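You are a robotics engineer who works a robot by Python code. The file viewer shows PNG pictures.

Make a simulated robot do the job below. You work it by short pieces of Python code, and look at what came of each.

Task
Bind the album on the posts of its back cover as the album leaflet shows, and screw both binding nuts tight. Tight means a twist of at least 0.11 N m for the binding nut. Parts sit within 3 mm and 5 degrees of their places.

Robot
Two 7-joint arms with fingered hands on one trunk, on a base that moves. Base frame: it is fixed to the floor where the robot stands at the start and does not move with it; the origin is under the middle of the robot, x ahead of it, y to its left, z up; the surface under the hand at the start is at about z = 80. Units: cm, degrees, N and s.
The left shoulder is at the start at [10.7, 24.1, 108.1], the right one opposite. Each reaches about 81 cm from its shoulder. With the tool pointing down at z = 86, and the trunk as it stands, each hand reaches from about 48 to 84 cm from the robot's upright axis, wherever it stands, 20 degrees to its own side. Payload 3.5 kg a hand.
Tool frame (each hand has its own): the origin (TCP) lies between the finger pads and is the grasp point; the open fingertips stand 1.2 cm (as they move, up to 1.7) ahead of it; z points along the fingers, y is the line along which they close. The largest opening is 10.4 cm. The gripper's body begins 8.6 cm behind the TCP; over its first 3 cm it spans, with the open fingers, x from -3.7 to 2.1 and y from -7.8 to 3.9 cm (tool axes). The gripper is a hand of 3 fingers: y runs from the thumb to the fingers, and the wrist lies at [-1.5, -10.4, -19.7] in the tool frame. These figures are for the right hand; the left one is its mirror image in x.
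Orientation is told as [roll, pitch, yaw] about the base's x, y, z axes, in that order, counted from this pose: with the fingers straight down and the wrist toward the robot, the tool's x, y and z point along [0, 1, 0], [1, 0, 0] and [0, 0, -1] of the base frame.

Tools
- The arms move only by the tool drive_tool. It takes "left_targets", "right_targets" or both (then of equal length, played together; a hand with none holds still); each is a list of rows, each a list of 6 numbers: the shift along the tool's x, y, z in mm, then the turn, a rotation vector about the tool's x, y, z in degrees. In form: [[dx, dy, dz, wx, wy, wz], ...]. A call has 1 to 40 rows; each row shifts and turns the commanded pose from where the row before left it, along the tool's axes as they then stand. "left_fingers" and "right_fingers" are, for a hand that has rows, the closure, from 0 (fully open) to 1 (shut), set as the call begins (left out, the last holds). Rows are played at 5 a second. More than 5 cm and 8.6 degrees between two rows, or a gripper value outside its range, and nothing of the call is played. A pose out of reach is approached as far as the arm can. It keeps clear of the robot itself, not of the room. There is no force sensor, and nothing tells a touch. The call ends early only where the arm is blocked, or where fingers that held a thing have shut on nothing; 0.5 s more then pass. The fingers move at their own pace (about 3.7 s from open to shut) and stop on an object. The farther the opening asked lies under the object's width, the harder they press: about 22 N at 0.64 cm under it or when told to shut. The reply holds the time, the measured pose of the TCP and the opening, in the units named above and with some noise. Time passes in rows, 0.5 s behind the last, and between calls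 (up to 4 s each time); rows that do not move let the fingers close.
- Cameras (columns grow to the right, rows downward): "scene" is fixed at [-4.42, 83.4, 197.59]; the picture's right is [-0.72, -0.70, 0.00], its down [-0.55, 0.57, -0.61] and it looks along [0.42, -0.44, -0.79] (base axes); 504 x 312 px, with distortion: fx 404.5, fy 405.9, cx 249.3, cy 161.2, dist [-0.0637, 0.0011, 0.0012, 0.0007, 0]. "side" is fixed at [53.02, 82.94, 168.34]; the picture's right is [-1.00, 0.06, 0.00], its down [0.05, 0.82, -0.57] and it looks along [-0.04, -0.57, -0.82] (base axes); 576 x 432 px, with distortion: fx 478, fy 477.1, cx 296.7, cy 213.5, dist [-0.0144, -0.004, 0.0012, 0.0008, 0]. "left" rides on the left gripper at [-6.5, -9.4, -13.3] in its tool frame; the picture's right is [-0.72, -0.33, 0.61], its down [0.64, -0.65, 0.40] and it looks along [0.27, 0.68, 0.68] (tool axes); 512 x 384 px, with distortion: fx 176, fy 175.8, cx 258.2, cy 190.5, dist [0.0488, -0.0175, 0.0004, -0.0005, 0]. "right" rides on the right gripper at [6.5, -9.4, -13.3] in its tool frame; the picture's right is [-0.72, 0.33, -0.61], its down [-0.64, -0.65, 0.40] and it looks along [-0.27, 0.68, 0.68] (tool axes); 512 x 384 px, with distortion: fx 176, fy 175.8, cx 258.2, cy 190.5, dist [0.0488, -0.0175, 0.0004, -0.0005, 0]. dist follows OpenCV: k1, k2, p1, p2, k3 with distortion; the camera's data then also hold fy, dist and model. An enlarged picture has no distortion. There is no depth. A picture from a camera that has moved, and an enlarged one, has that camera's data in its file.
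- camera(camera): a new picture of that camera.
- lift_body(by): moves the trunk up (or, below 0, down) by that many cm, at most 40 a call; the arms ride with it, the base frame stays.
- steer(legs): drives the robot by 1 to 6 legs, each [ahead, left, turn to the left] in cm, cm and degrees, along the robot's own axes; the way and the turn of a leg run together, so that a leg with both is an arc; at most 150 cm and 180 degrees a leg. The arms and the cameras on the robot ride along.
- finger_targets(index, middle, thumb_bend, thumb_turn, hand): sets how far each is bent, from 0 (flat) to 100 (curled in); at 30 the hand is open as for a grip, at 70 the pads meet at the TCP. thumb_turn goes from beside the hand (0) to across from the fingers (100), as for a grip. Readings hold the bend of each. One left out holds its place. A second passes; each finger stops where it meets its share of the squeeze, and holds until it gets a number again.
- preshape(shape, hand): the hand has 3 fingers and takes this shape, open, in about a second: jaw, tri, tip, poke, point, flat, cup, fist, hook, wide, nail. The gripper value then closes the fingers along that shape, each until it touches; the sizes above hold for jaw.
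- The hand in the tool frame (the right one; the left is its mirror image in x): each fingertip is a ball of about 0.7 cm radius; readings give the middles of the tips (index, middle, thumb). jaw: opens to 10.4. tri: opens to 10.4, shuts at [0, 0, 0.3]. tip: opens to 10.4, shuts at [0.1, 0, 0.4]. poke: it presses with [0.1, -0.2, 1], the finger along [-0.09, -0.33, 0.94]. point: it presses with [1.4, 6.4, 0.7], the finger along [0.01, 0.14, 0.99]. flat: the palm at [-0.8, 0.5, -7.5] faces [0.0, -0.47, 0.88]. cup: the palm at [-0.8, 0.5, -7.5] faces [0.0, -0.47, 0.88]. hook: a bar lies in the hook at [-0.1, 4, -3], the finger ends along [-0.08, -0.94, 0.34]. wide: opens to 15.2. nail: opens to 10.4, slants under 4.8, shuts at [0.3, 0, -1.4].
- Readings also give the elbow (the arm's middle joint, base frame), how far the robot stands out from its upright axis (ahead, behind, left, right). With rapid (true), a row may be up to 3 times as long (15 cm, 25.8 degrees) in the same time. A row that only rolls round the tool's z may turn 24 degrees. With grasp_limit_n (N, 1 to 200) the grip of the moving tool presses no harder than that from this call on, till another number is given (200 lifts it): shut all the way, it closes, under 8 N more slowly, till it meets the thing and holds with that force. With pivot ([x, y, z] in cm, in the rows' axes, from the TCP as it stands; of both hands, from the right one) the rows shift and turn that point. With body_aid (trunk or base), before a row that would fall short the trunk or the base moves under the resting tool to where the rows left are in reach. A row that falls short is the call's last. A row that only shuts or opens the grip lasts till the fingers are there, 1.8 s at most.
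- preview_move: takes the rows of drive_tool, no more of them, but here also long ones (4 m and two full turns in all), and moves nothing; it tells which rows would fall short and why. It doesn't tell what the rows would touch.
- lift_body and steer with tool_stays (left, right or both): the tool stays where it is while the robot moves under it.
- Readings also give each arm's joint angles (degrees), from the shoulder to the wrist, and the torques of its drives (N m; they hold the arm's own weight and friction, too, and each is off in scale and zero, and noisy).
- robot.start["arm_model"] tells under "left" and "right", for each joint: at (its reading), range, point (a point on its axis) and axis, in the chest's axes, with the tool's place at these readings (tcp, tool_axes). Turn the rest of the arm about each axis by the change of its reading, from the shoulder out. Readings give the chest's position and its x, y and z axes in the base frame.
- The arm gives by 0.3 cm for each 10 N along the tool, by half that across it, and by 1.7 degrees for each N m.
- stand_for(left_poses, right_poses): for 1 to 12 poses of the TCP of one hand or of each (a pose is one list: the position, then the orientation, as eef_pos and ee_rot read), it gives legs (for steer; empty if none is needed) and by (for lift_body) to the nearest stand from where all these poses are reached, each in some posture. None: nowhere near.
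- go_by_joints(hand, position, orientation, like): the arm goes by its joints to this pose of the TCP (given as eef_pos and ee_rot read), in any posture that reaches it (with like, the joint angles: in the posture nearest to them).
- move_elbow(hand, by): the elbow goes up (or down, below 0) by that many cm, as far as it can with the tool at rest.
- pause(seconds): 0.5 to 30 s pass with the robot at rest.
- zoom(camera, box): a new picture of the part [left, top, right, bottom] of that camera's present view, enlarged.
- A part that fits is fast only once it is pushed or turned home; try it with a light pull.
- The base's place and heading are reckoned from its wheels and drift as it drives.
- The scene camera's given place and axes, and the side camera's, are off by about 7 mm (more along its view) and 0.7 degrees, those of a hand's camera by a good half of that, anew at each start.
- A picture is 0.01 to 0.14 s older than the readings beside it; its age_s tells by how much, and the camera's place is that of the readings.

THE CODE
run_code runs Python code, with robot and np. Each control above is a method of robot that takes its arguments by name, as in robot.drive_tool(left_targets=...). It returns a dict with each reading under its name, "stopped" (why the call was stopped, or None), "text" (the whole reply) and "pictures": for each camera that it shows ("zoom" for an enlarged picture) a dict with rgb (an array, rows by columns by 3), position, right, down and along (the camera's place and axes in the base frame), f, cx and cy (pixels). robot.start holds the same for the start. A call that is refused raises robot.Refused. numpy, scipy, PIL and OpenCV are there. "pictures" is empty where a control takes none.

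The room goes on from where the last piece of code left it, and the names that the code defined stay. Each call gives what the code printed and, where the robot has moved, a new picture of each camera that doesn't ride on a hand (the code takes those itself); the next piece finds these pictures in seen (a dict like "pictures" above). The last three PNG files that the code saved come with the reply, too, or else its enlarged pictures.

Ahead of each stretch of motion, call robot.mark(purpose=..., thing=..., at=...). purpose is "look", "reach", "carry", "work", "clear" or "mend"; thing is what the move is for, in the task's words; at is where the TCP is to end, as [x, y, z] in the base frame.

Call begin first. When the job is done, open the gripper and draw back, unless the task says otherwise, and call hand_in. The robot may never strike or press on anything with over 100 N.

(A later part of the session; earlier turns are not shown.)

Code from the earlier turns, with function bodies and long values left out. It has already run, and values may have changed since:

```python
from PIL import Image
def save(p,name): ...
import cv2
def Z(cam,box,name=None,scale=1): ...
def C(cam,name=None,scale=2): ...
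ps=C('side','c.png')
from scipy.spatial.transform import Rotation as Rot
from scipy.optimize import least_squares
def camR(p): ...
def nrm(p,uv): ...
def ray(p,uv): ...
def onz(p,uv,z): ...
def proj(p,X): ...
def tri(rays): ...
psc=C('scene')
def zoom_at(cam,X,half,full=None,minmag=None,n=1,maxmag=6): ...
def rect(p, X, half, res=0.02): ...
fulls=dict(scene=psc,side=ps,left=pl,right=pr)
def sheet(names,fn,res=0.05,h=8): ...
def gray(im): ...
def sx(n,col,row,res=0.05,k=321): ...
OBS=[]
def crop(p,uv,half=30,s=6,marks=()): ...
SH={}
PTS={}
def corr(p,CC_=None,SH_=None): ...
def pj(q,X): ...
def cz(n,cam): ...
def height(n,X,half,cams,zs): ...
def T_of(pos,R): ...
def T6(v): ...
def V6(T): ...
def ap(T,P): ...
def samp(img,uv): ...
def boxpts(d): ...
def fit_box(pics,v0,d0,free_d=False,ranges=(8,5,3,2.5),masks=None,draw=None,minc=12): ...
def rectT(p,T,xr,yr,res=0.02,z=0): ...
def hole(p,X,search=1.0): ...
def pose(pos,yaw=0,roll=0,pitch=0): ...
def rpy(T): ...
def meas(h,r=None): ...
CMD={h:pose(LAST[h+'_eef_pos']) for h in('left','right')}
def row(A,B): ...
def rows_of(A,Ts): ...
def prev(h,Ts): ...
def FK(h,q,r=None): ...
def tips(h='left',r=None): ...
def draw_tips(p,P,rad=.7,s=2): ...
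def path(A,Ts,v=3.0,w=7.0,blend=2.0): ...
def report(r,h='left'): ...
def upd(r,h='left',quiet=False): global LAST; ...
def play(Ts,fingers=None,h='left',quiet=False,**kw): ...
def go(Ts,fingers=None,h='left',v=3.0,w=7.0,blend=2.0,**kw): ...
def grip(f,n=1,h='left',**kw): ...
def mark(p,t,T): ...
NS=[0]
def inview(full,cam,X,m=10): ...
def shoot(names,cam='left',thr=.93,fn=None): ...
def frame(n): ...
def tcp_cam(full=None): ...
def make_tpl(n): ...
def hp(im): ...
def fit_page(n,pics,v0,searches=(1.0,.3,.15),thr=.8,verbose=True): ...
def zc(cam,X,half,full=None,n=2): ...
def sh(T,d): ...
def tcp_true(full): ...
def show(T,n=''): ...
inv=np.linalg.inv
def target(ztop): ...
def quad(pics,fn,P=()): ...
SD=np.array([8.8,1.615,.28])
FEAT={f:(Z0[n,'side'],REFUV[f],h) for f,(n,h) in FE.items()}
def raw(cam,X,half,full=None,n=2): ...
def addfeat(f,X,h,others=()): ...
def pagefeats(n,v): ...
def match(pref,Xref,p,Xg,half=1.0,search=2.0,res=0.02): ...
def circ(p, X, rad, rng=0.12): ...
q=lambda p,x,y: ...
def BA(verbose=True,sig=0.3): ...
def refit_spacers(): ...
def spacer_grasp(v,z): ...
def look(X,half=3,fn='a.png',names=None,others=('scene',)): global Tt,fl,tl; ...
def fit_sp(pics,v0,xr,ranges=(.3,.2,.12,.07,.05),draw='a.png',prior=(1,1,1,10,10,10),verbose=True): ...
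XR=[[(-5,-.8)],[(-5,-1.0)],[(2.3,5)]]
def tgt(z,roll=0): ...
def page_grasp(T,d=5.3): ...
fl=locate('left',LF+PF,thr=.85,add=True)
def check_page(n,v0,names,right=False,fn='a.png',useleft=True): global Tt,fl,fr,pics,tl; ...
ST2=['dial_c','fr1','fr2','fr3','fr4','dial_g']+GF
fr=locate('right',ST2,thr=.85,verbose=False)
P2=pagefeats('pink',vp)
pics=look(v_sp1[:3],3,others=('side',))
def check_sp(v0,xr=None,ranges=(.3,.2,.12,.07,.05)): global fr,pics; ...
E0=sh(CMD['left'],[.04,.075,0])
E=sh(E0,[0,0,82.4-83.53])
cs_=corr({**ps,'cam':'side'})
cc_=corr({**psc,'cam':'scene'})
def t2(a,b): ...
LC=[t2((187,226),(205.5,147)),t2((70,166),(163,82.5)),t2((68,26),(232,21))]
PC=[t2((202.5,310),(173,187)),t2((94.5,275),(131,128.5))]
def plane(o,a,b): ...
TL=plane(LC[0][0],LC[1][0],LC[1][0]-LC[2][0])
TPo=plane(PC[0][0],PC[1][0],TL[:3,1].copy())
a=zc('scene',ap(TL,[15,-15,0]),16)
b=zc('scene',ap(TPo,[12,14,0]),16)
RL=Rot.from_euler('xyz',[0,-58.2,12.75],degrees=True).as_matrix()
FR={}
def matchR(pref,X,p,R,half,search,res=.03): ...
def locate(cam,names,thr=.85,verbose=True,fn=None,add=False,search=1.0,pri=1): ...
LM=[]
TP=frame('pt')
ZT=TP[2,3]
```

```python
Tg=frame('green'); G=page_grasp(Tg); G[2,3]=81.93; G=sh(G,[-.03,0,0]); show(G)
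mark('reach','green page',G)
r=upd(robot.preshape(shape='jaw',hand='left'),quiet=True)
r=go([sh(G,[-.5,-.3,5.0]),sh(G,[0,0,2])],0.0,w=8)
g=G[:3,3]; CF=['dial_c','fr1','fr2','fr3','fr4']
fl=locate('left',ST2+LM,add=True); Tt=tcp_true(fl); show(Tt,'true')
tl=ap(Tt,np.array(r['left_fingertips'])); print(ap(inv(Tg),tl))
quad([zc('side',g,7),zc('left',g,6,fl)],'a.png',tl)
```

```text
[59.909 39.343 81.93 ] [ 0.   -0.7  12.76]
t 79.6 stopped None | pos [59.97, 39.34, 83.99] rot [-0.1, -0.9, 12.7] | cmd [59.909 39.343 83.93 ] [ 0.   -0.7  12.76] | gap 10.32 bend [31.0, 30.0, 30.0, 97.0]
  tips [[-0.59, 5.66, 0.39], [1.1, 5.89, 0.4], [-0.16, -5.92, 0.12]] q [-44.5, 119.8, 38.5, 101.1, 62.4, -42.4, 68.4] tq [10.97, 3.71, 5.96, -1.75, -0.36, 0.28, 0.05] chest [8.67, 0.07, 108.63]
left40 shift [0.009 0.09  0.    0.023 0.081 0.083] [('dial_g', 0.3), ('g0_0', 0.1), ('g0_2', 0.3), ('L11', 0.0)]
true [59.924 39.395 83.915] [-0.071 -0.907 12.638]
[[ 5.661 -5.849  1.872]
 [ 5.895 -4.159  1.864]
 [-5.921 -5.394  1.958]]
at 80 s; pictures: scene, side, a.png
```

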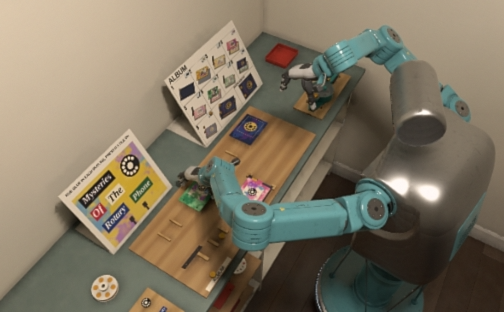

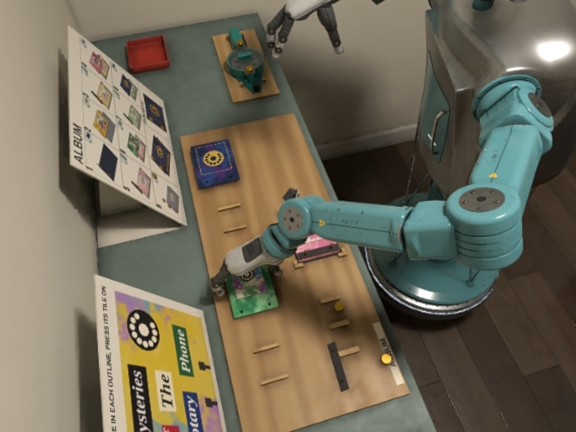

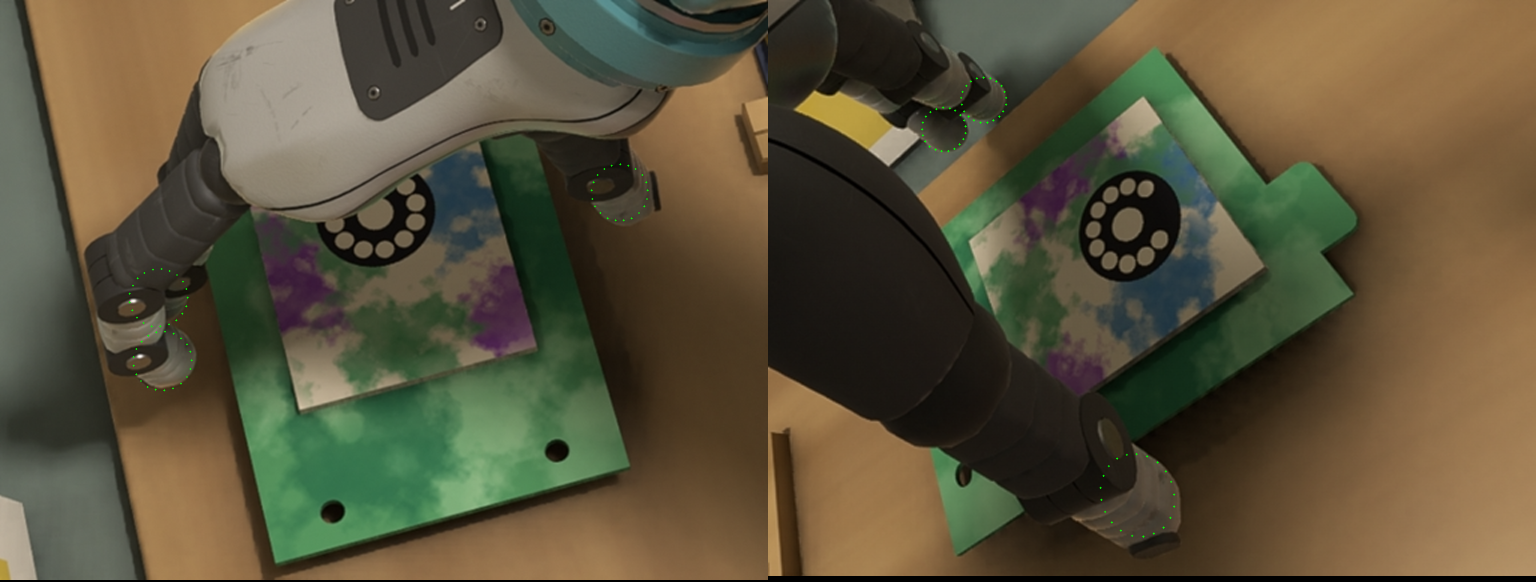

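```python
G=sh(G,[0,-.05,-.02])
r=go(G,v=1.0)
r=grip(1,8,grasp_limit_n=5)
ST3=CF+LM
vg=check_page('green',V6(Tg),ST3+P2,useleft=False)
```

```text
t 80.8 stopped None | pos [59.93, 39.41, 81.91] rot [-0.1, -0.9, 12.6] | cmd [59.909 39.293 81.91 ] [ 0.   -0.7  12.76] | gap 10.32 bend [31.0, 30.0, 30.0, 97.0]
  tips [[-0.59, 5.66, 0.39], [1.1, 5.89, 0.4], [-0.16, -5.92, 0.12]] q [-47.8, 120.6, 38.4, 100.3, 58.9, -40.4, 71.7] tq [11.09, 4.1, 6.13, -1.79, -0.34, 0.26, 0.1] chest [8.66, 0.08, 108.63]
t 83.5 stopped None | pos [59.93, 39.41, 81.96] rot [-0.1, -0.8, 12.6] | cmd [59.909 39.293 81.91 ] [ 0.   -0.7  12.76] | gap 9.26 bend [34.0, 39.0, 33.0, 98.0]
  tips [[-0.58, 5.13, 0.5], [1.08, 4.83, 0.46], [-0.07, -5.27, 0.43]] q [-47.7, 120.6, 38.3, 100.3, 59.1, -40.5, 71.6] tq [10.79, 3.89, 5.25, -1.64, -0.22, 0.22, 0.05] chest [8.66, 0.08, 108.63]
left41 shift [ 0.021 -0.022 -0.006  0.006  0.013 -0.024] [('L11', 0.0)]
true [59.832 39.252 81.858] [-0.032 -0.943 12.527]
green pose [58.459 44.472 81.775  0.001 -0.504 13.193] n [15, 15] med res 0.12
[[ 5.273 -6.035 -0.378]
 [ 4.992 -4.372 -0.342]
 [-5.12  -5.404 -0.388]]
at 84 s; pictures: scene, side, a.png
```

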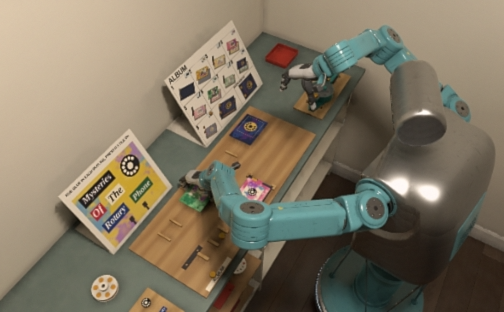

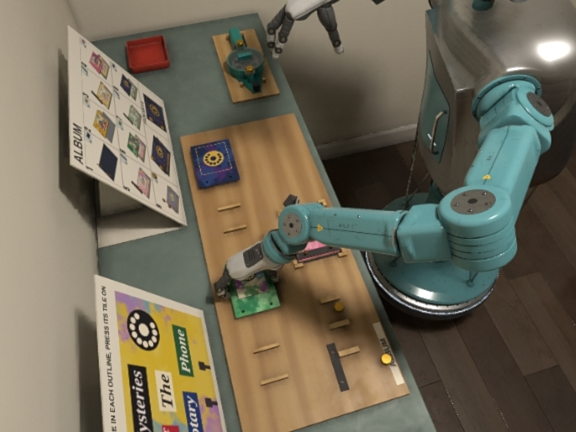

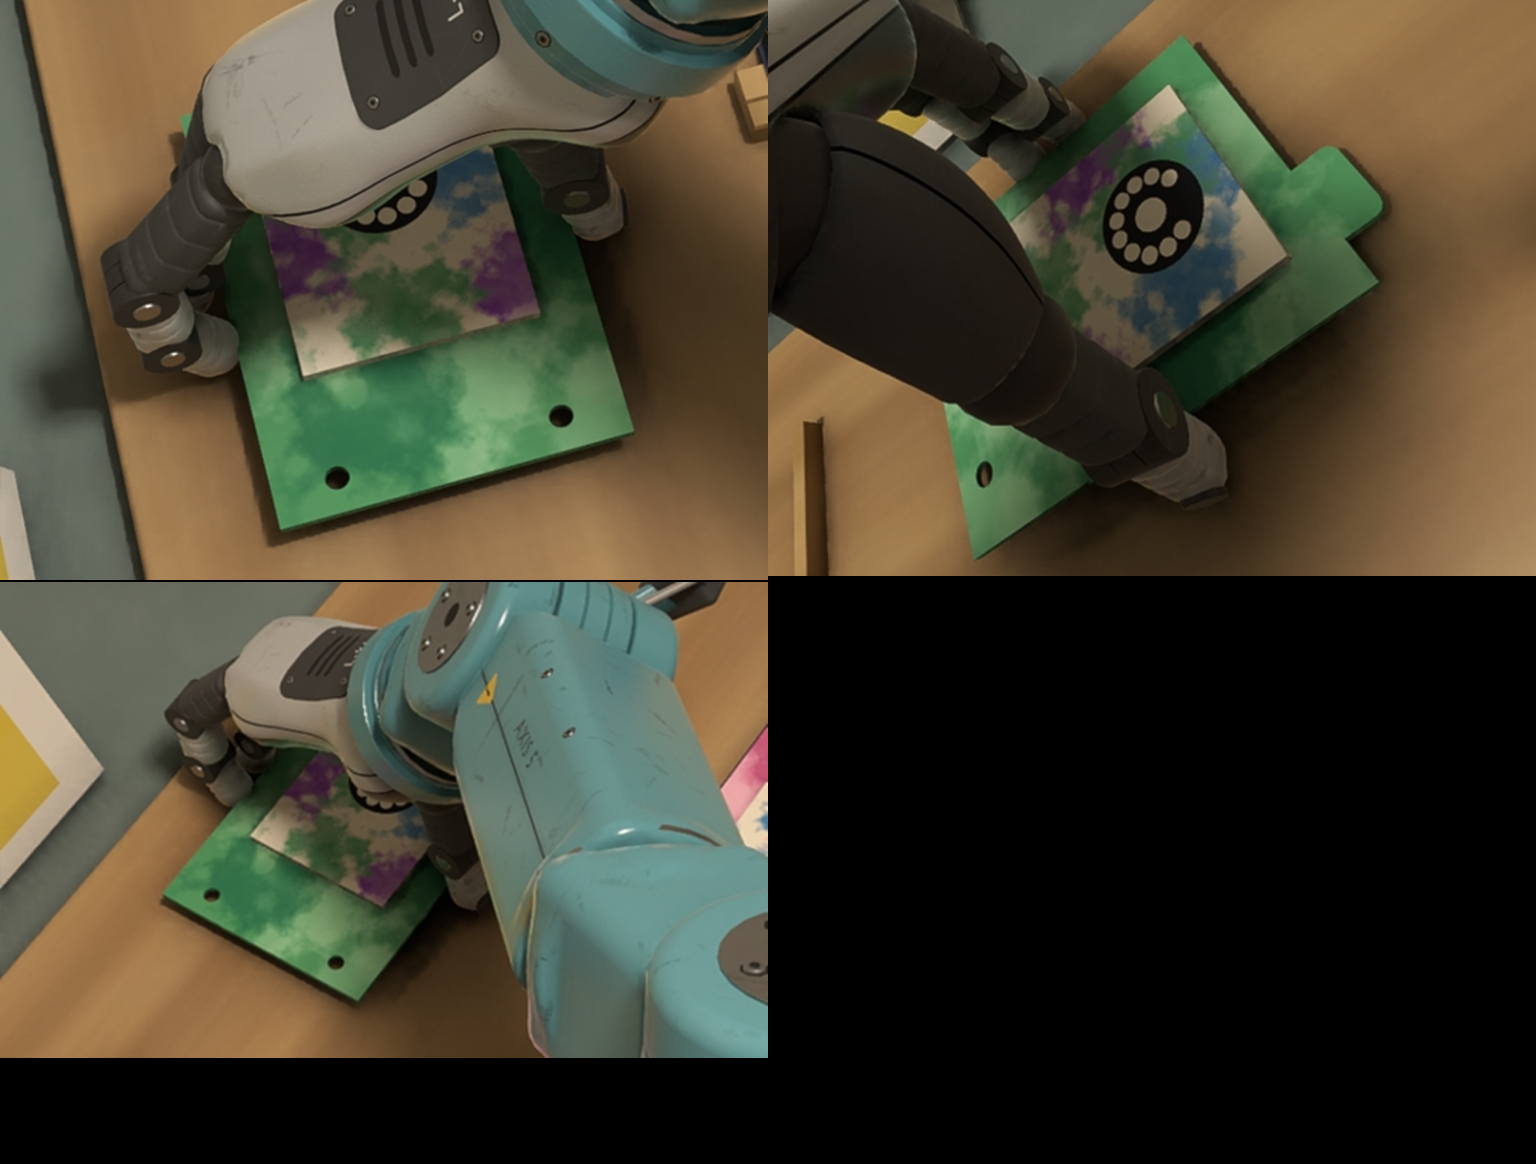

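```python
mark('carry','green page',tgt(82.5)@inv(T6(vg))@CMD['left'])
r=play([sh(G,[0,0,z]) for z in (.06,.10,.13,.15,.17)],1,grasp_limit_n=6)
vg=check_page('green',vg,ST3+P2,useleft=False)
```

```text
t 84.6 stopped None | pos [59.99, 39.34, 81.93] rot [-0.1, -0.9, 12.6] | cmd [59.909 39.293 82.08 ] [ 0.   -0.7  12.76] | gap 9.11 bend [36.0, 39.0, 33.0, 98.0]
  tips [[-0.59, 4.93, 0.46], [1.08, 4.83, 0.46], [0.0, -5.13, 0.37]] q [-47.4, 120.4, 38.3, 100.5, 59.3, -40.6, 71.3] tq [11.95, 4.16, 5.98, -1.78, -0.33, 0.24, 0.08] chest [8.67, 0.08, 108.63]
left42 shift [-0.072  0.077 -0.074 -0.076  0.006  0.081] [('L11', 0.0)]
true [59.825 39.261 82.021] [-0.169 -0.985 12.613]
green pose [58.445 44.542 82.011  1.649 -0.283 13.127] n [16, 15] med res 0.11
[[ 5.075 -6.101 -0.213]
 [ 4.99  -4.431 -0.267]
 [-4.98  -5.422 -0.268]]
at 85 s; pictures: scene, side, a.png
```

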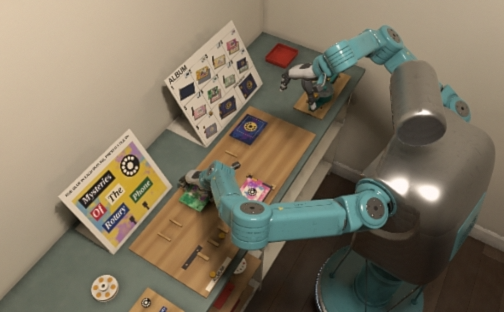

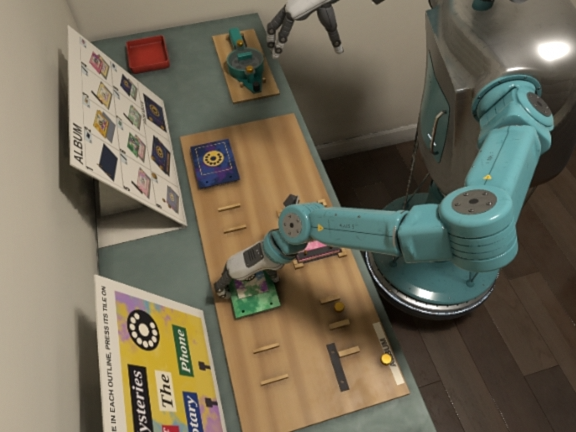

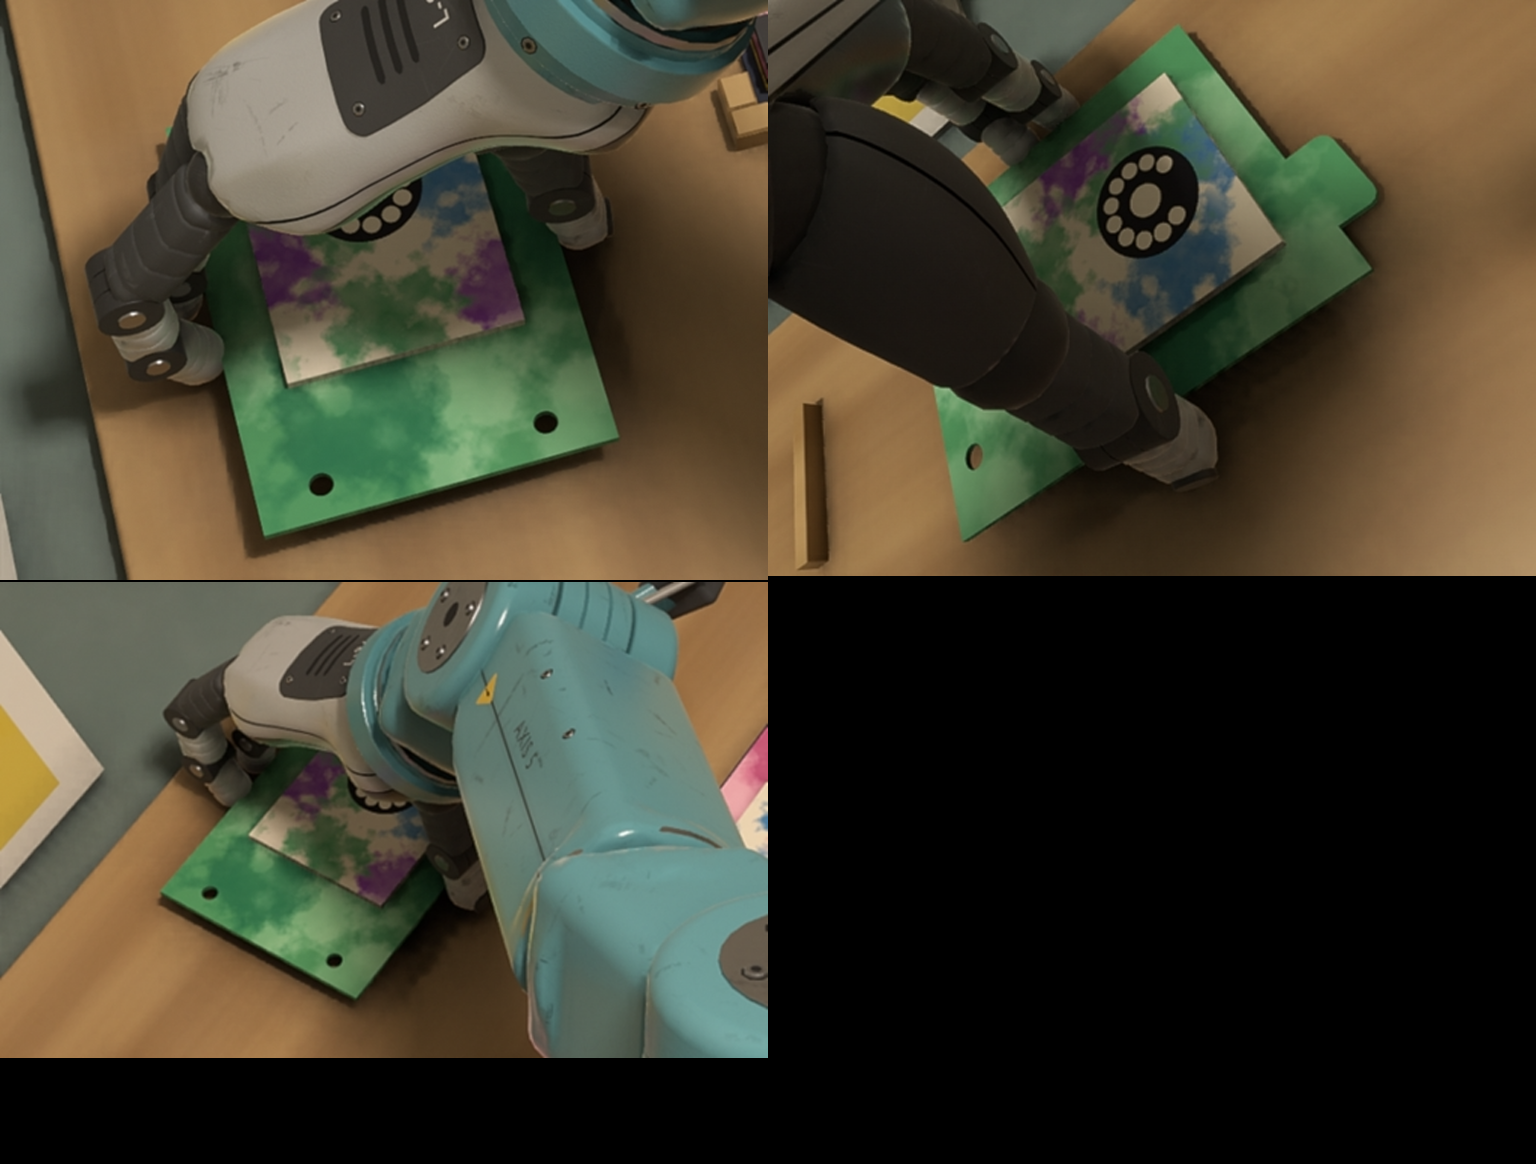

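```python
v_=vg.copy(); v_[3]=0; v_[2]-=.15
H=inv(T6(v_))@CMD['left']; E=tgt(ZT+.95)@H
r=go([sh(G,[0,0,4.4]),sh(E,[0,0,1.8]),E],v=2.0,blend=1.5)
vg=check_page('green',V6(tgt(ZT+.95)),ST3,right=True); print(V6(tgt(ZT+.95)))
```

```text
t 87.9 stopped None | pos [47.08, 27.56, 84.88] rot [0.1, -0.4, 12.6] | cmd [46.955 27.531 84.923] [-0.002 -0.417 12.455] | gap 8.9 bend [37.0, 39.0, 35.0, 99.0]
  tips [[-0.6, 4.91, 0.5], [1.11, 4.66, 0.4], [0.09, -5.27, 0.28]] q [-40.1, 118.5, 40.1, 138.4, 47.3, -67.1, 99.3] tq [9.43, 2.64, 5.16, -0.64, -0.41, -0.04, 0.0] chest [8.68, 0.07, 108.63]
left43 shift [-0.049  0.146  0.044 -0.016  0.027  0.023] [('dial_c', 0.2), ('fr1', 0.0), ('fr4', 0.2), ('L5', 0.2), ('L11', 0.1)]
true [46.961 27.648 84.91 ] [ 0.041 -0.392 12.476]
green pose [45.58  32.827 85.272  4.797  1.769 12.251] n [19, 11, 7, 9] med res 0.22
[[ 5.189 -5.969 -0.17 ]
 [ 4.929 -4.258 -0.221]
 [-4.995 -5.335 -0.387]]
[45.518 32.787 84.705  0.     0.    12.822]
at 88 s; pictures: scene, side, a.png
```

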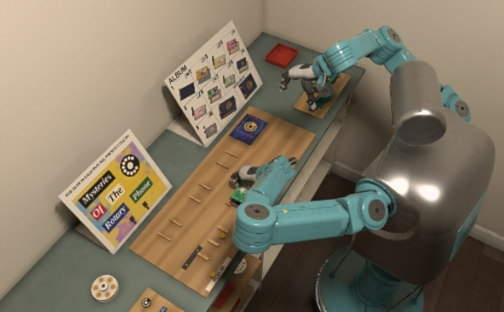

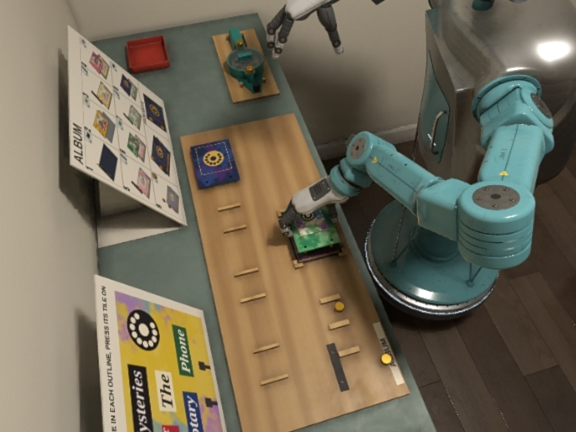

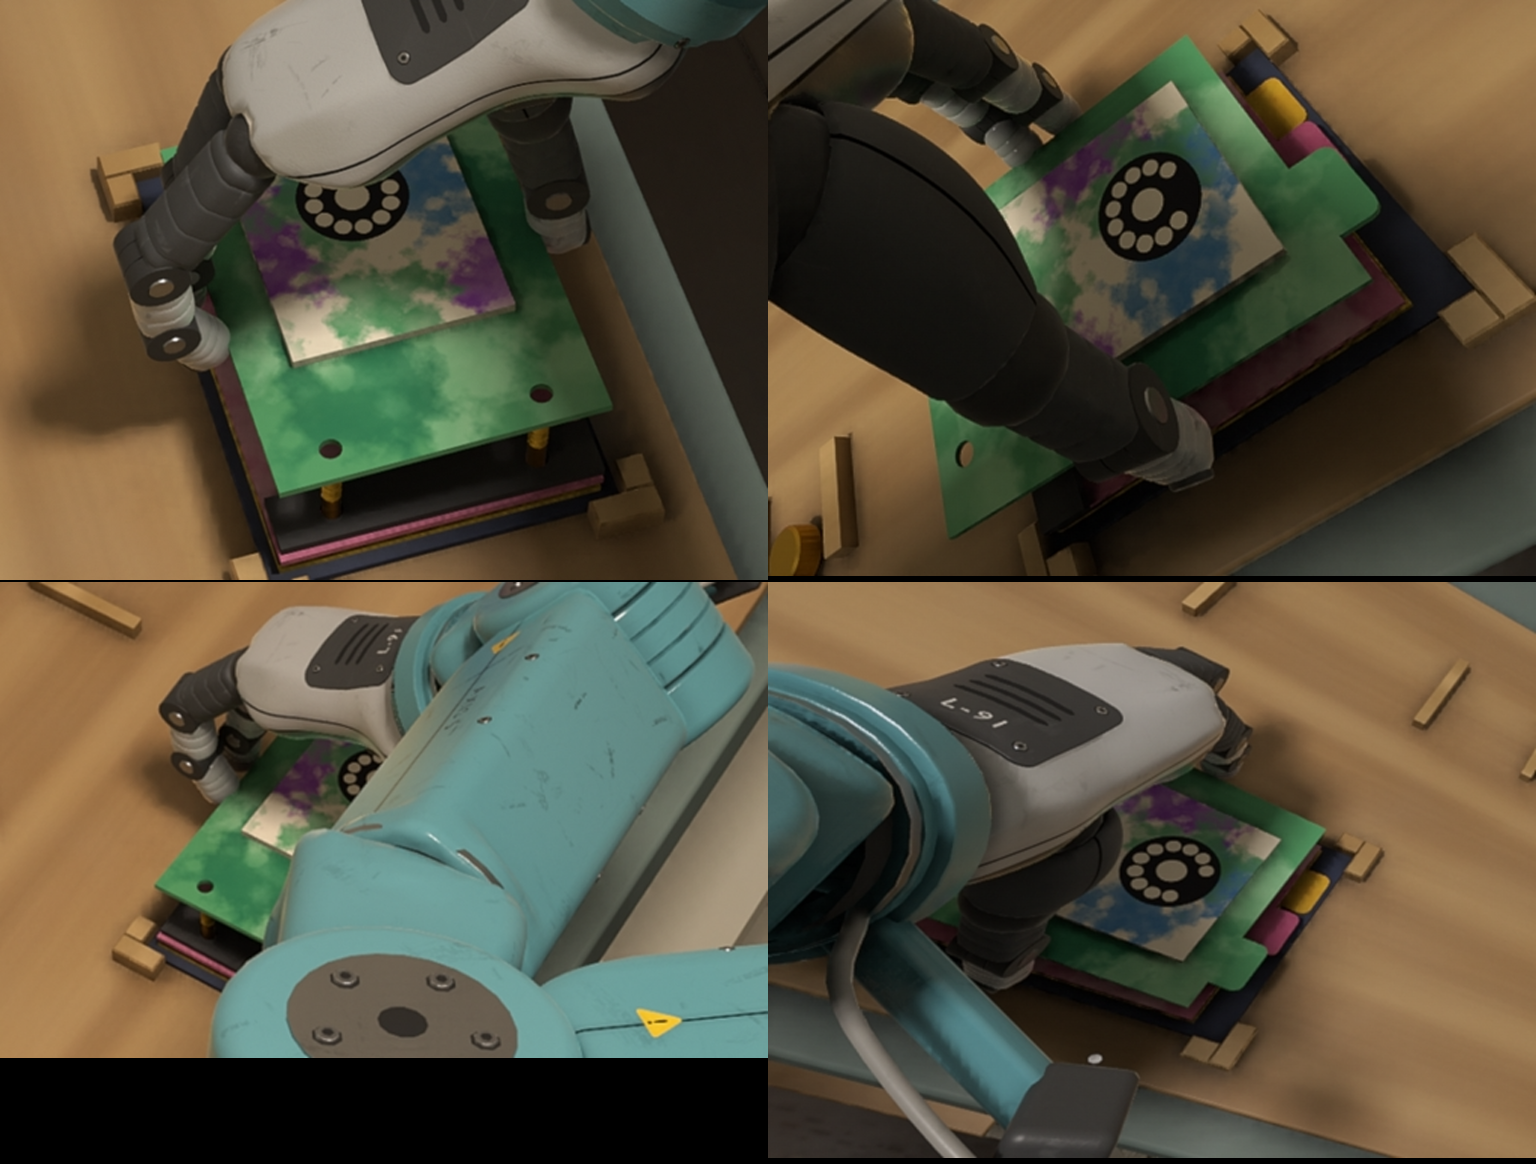

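```python
vg=fit_page('green',pics[:1]+pics[2:],vg)
H=inv(T6(vg))@CMD['left']
r=go(tgt(ZT+.65,1.5)@H,w=2.5,v=.6)
vg=check_page('green',V6(tgt(ZT+.65,1.5)),ST3,right=True,useleft=False); print(V6(tgt(ZT+.65,1.5)))
```

```text
green pose [45.577 32.806 85.238  4.727  1.619 12.322] n [19, 7, 9] med res 0.1
t 89.1 stopped None | pos [46.99, 27.55, 84.33] rot [-3.3, -2.2, 13.0] | cmd [46.953 27.518 84.403] [-3.234 -2.026 13.068] | gap 8.81 bend [37.0, 39.0, 35.0, 98.0]
  tips [[-0.6, 4.91, 0.5], [1.11, 4.66, 0.4], [-0.01, -5.21, 0.33]] q [-41.5, 115.2, 39.3, 139.5, 41.8, -65.3, 101.5] tq [8.31, 2.94, 5.13, -0.34, -0.59, 0.03, 0.02] chest [8.66, 0.09, 108.63]
left45 shift [-0.032  0.145  0.006  0.008  0.07   0.126] [('dial_c', 0.2), ('fr1', 0.2), ('fr4', 0.1), ('L3', 0.3), ('L5', 0.5), ('L11', 0.1)]
true [46.999 27.649 84.342] [-3.281 -2.228 12.922]
green pose [45.537 32.766 84.348  1.098 -0.118 13.406] n [17, 10, 10] med res 0.08
[[ 5.154 -5.991 -0.175]
 [ 4.918 -4.276 -0.215]
 [-4.959 -5.311 -0.425]]
[45.518 32.787 84.405  1.5    0.    12.822]
at 89 s; pictures: scene, side, a.png
```

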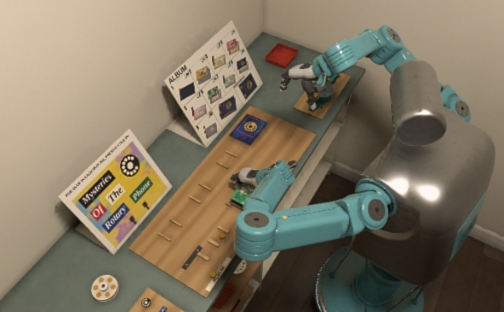

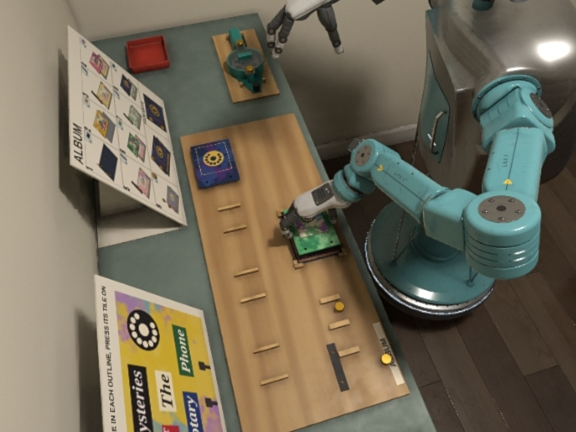

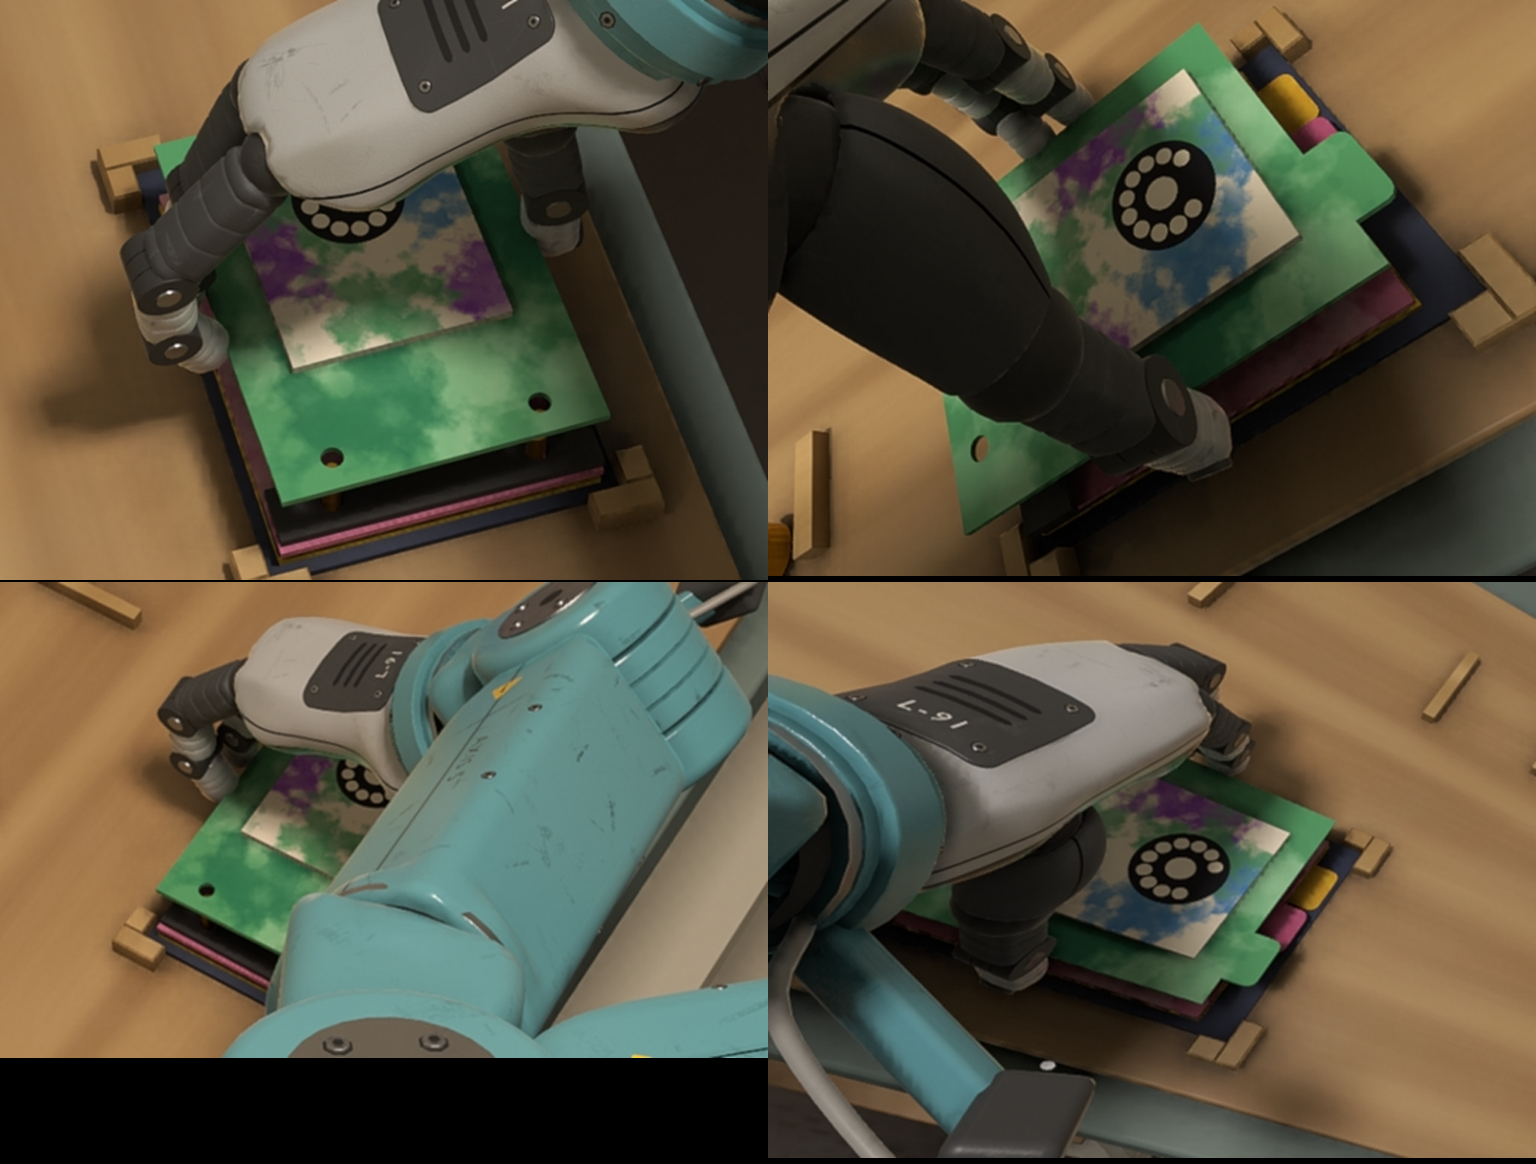

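```python
v_=vg.copy(); v_[5]-=.15
H=inv(T6(v_))@CMD['left']
r=play([tgt(ZT+z,1.0)@H for z in(.45,.3,.15,-.05,-.3)],quiet=True)
vg=check_page('green',V6(tgt(ZT-.3,1)),ST3,right=True,useleft=False); print(V6(tgt(ZT-.3,1)))
```

```text
left47 shift [-0.088 -0.015 -0.009 -0.076  0.131  0.052] [('dial_c', 0.2), ('fr1', 0.4), ('fr4', 0.2), ('L5', 0.5), ('L11', 0.1)]
true [46.946 27.574 83.527] [-3.373 -1.989 12.634]
green pose [45.496 32.718 83.526  1.042  0.06  13.091] n [15, 7, 10] med res 0.08
[[ 5.166 -6.011 -0.178]
 [ 4.929 -4.296 -0.218]
 [-4.948 -5.335 -0.417]]
[45.518 32.787 83.455  1.     0.    12.822]
at 90 s; pictures: scene, side, a.png
```

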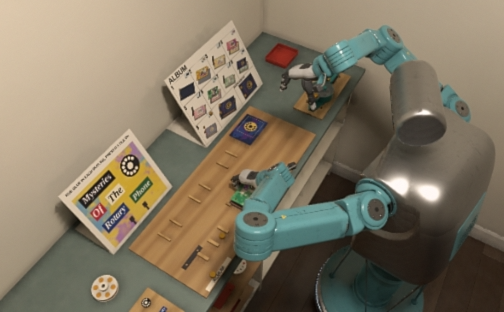

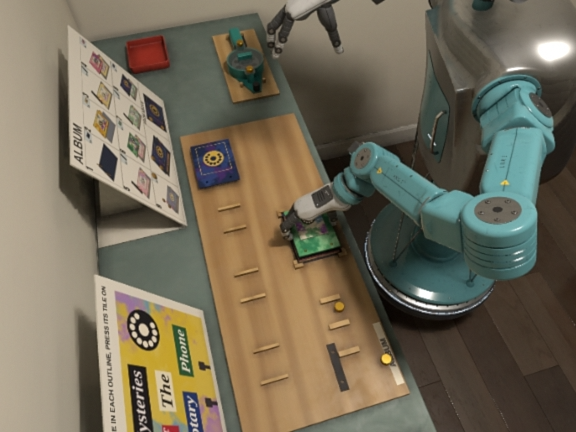

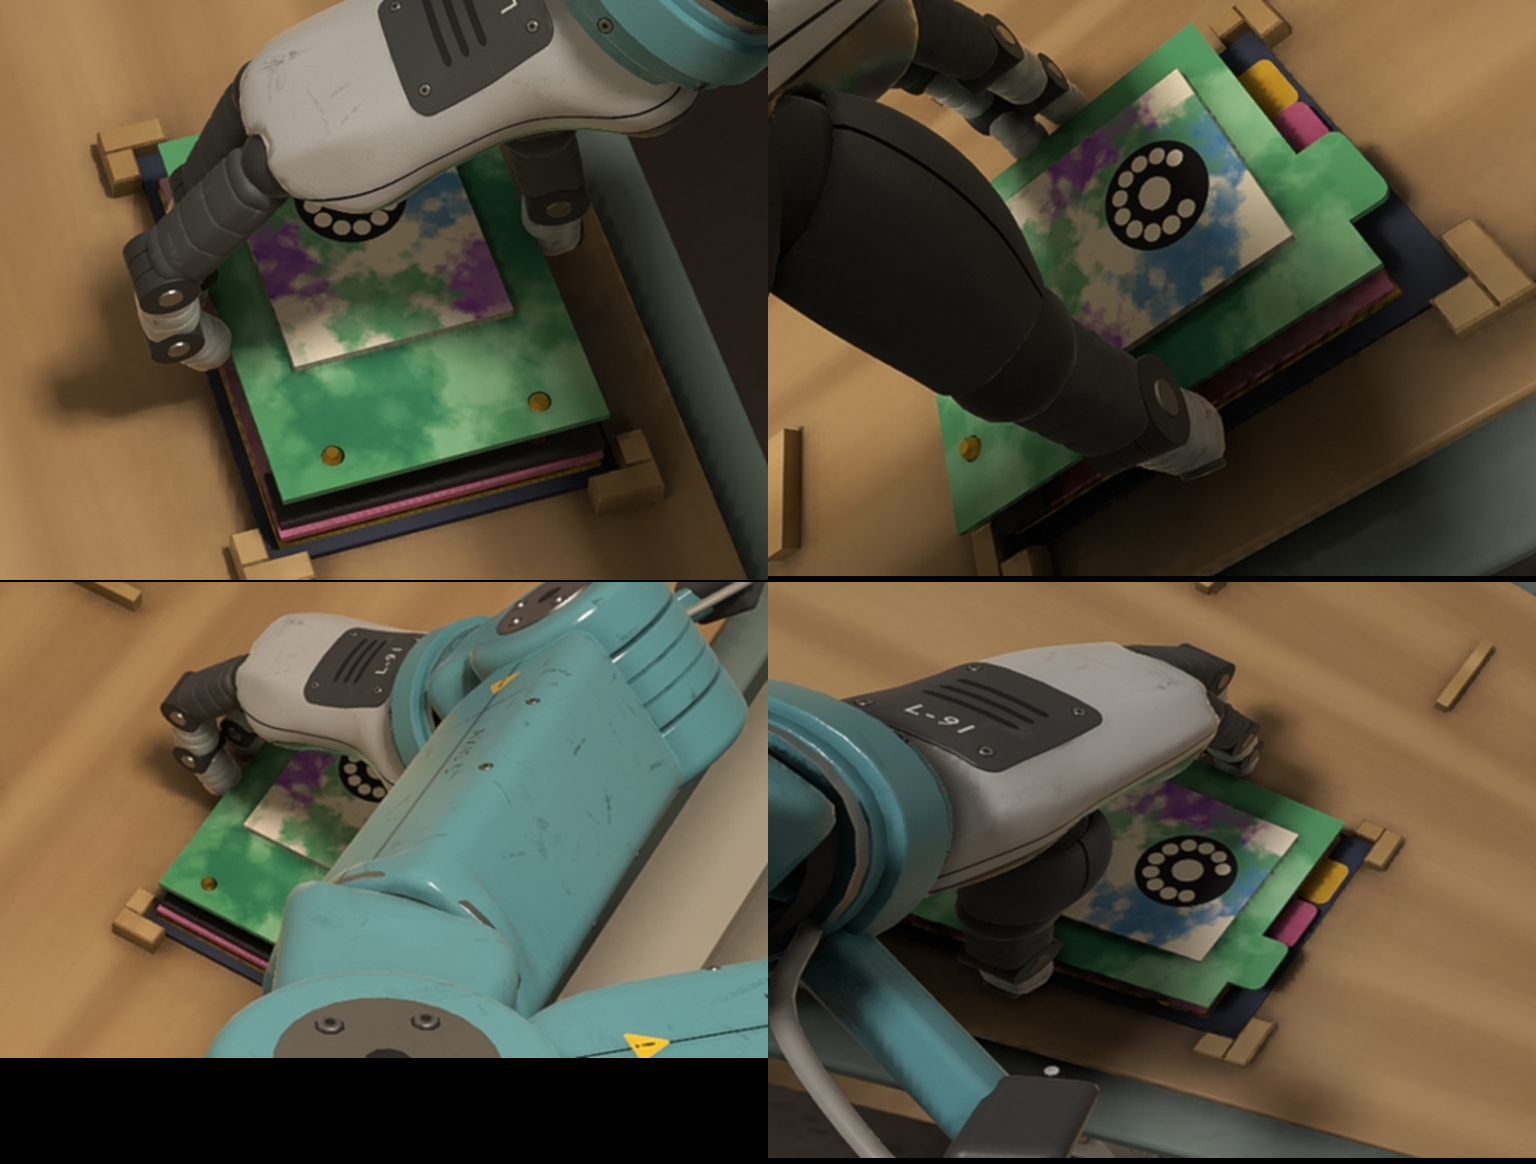

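```python
E=sh(CMD['left'],[.01,.05,-.8])
r=go(E,v=.6,quiet=True)
mark('clear','green page',sh(E,[0,0,4]))
r=grip(0,1,quiet=True)
r=go(pose(E[:3,3]+[0,0,3.8],12.8),v=2)
g=ap(tgt(82.28),[0,-4.5,0]); fr=locate('right',ST3,verbose=False)
pics=[zc('side',g,7),zc('scene',g,7),zc('right',g,7,fr)]
vg=fit_page('green',pics,V6(tgt(82.28))); quad(pics[:2],'a.png')
G2=pagefeats('green',vg)
p3=[zc('scene',v_sp3[:3],5),zc('side',v_sp3[:3],5)]
print(fit_box(p3,v_sp3,SD)[0],v_sp3)
T3=T6([*v_sp3[:2],0,0,0,v_sp3[5]])
zb=PTS['lab'][2]
ims=[np.hstack([rectT(p,T3,(-5,5),(-2,6),.02,z) for p in p3+[cz('sp3','left')]]) for z in (zb+.6,zb+.8)]
Image.fromarray(np.vstack(ims)).save('b.png')
```

```text
t 94.0 stopped None | pos [46.94, 27.58, 86.46] rot [-0.1, 0.1, 12.6] | cmd [46.904 27.578 86.519] [ 0.   0.  12.8] | gap 10.1 bend [31.0, 30.0, 30.0, 97.0]
  tips [[-0.69, 5.84, 0.33], [1.0, 5.9, 0.42], [-0.01, -5.97, 0.22]] q [-36.4, 117.9, 40.3, 138.6, 51.8, -67.3, 96.7] tq [9.01, 4.27, 5.51, -1.24, -0.47, -0.12, 0.01] chest [8.67, 0.07, 108.63]
green pose [45.516 32.841 82.285  0.031  0.096 12.788] n [19, 2, 9] med res 0.11
[ 44.121  56.583  81.032   1.327   0.131 101.557] [ 44.002  56.589  81.45   33.755  -0.063 100.207]
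at 94 s; pictures: scene, side, a.png, b.png
```

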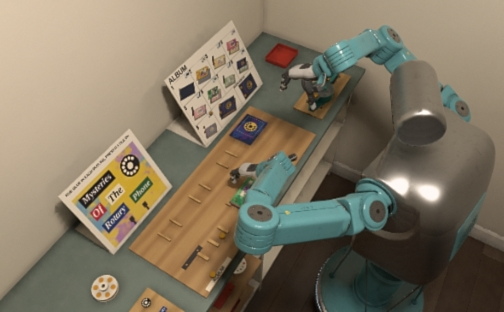

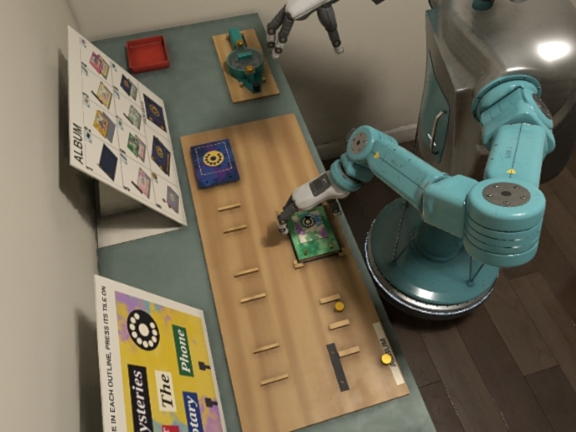

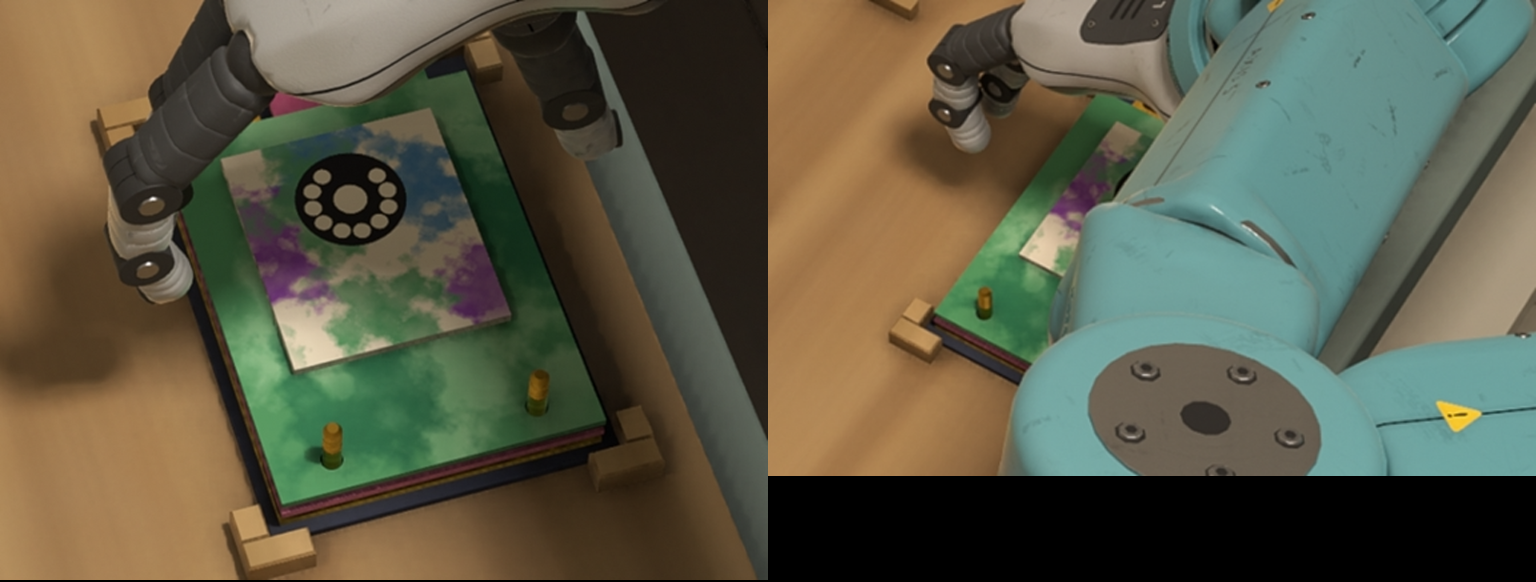

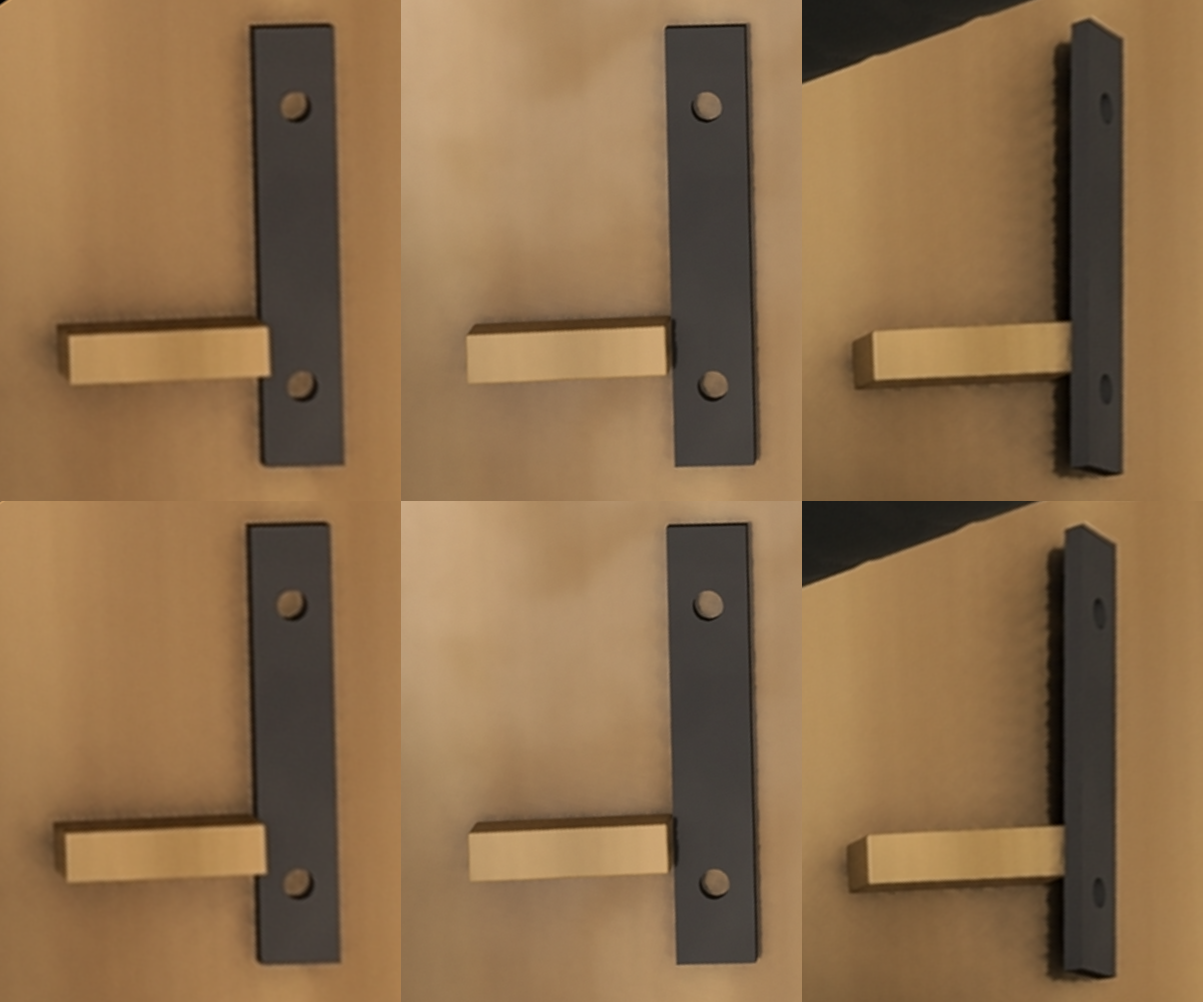

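```python
v_sp3=fit_box(p3,[44.12,56.58,81.05,0,0,101.5],SD)[0]
S=spacer_grasp(v_sp3,80.25); S=sh(S,S[:3,1]*.15+S[:3,0]*.03); show(S)
mark('reach','spacer',S)
r=upd(robot.preshape(shape='nail',hand='left'),quiet=True)
r=go([sh(S,[0,-.8,5.2]),sh(S,[0,0,1.3])],0.73,v=2.4,blend=1.5)
LF=ST3+G2
pics=look(v_sp3[:3],4,others=('side','scene')); print(ap(inv(T6(v_sp3)),tl))
print(fit_sp(pics[:1],v_sp3,XR[:1],draw=None,prior=(1,1,.01,.1,.1,5)),v_sp3)
```

```text
[44.232 56.79  80.25 ] [ 0.     0.    11.558]
t 98.4 stopped None | pos [44.24, 56.87, 81.55] rot [-0.2, -0.2, 11.4] | cmd [44.232 56.79  81.55 ] [ 0.     0.    11.558] | gap 2.83 bend [71.0, 93.0, 50.0, 100.0]
  tips [[-0.26, 2.09, -1.43], [0.79, -0.41, -4.73], [-0.25, -2.21, -1.55]] q [-23.7, 66.3, 42.7, 104.2, 66.3, -60.1, 10.5] tq [3.79, 9.19, 6.49, 1.38, -0.06, 0.66, 0.06] chest [8.68, 0.08, 108.61]
left50 shift [-0.01   0.127  0.034 -0.003 -0.03   0.103] [('L12', 0.0), ('L13', 0.0)]
true [44.242 56.903 81.411] [-0.105 -0.329 11.444]
[[ 0.023 -2.223  1.872]
 [ 1.077  0.366  5.101]
 [ 0.042  2.079  1.872]]
spacer [ 44.113  56.567  81.033   0.393   0.129 101.472] n [79] res [0.05] sd [0.008 0.004 0.01  0.212 0.095 0.105]
[ 44.113  56.567  81.033   0.393   0.129 101.472] [ 44.121  56.583  81.032   1.274   0.131 101.558]
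at 98 s; pictures: scene, side, a.png
```

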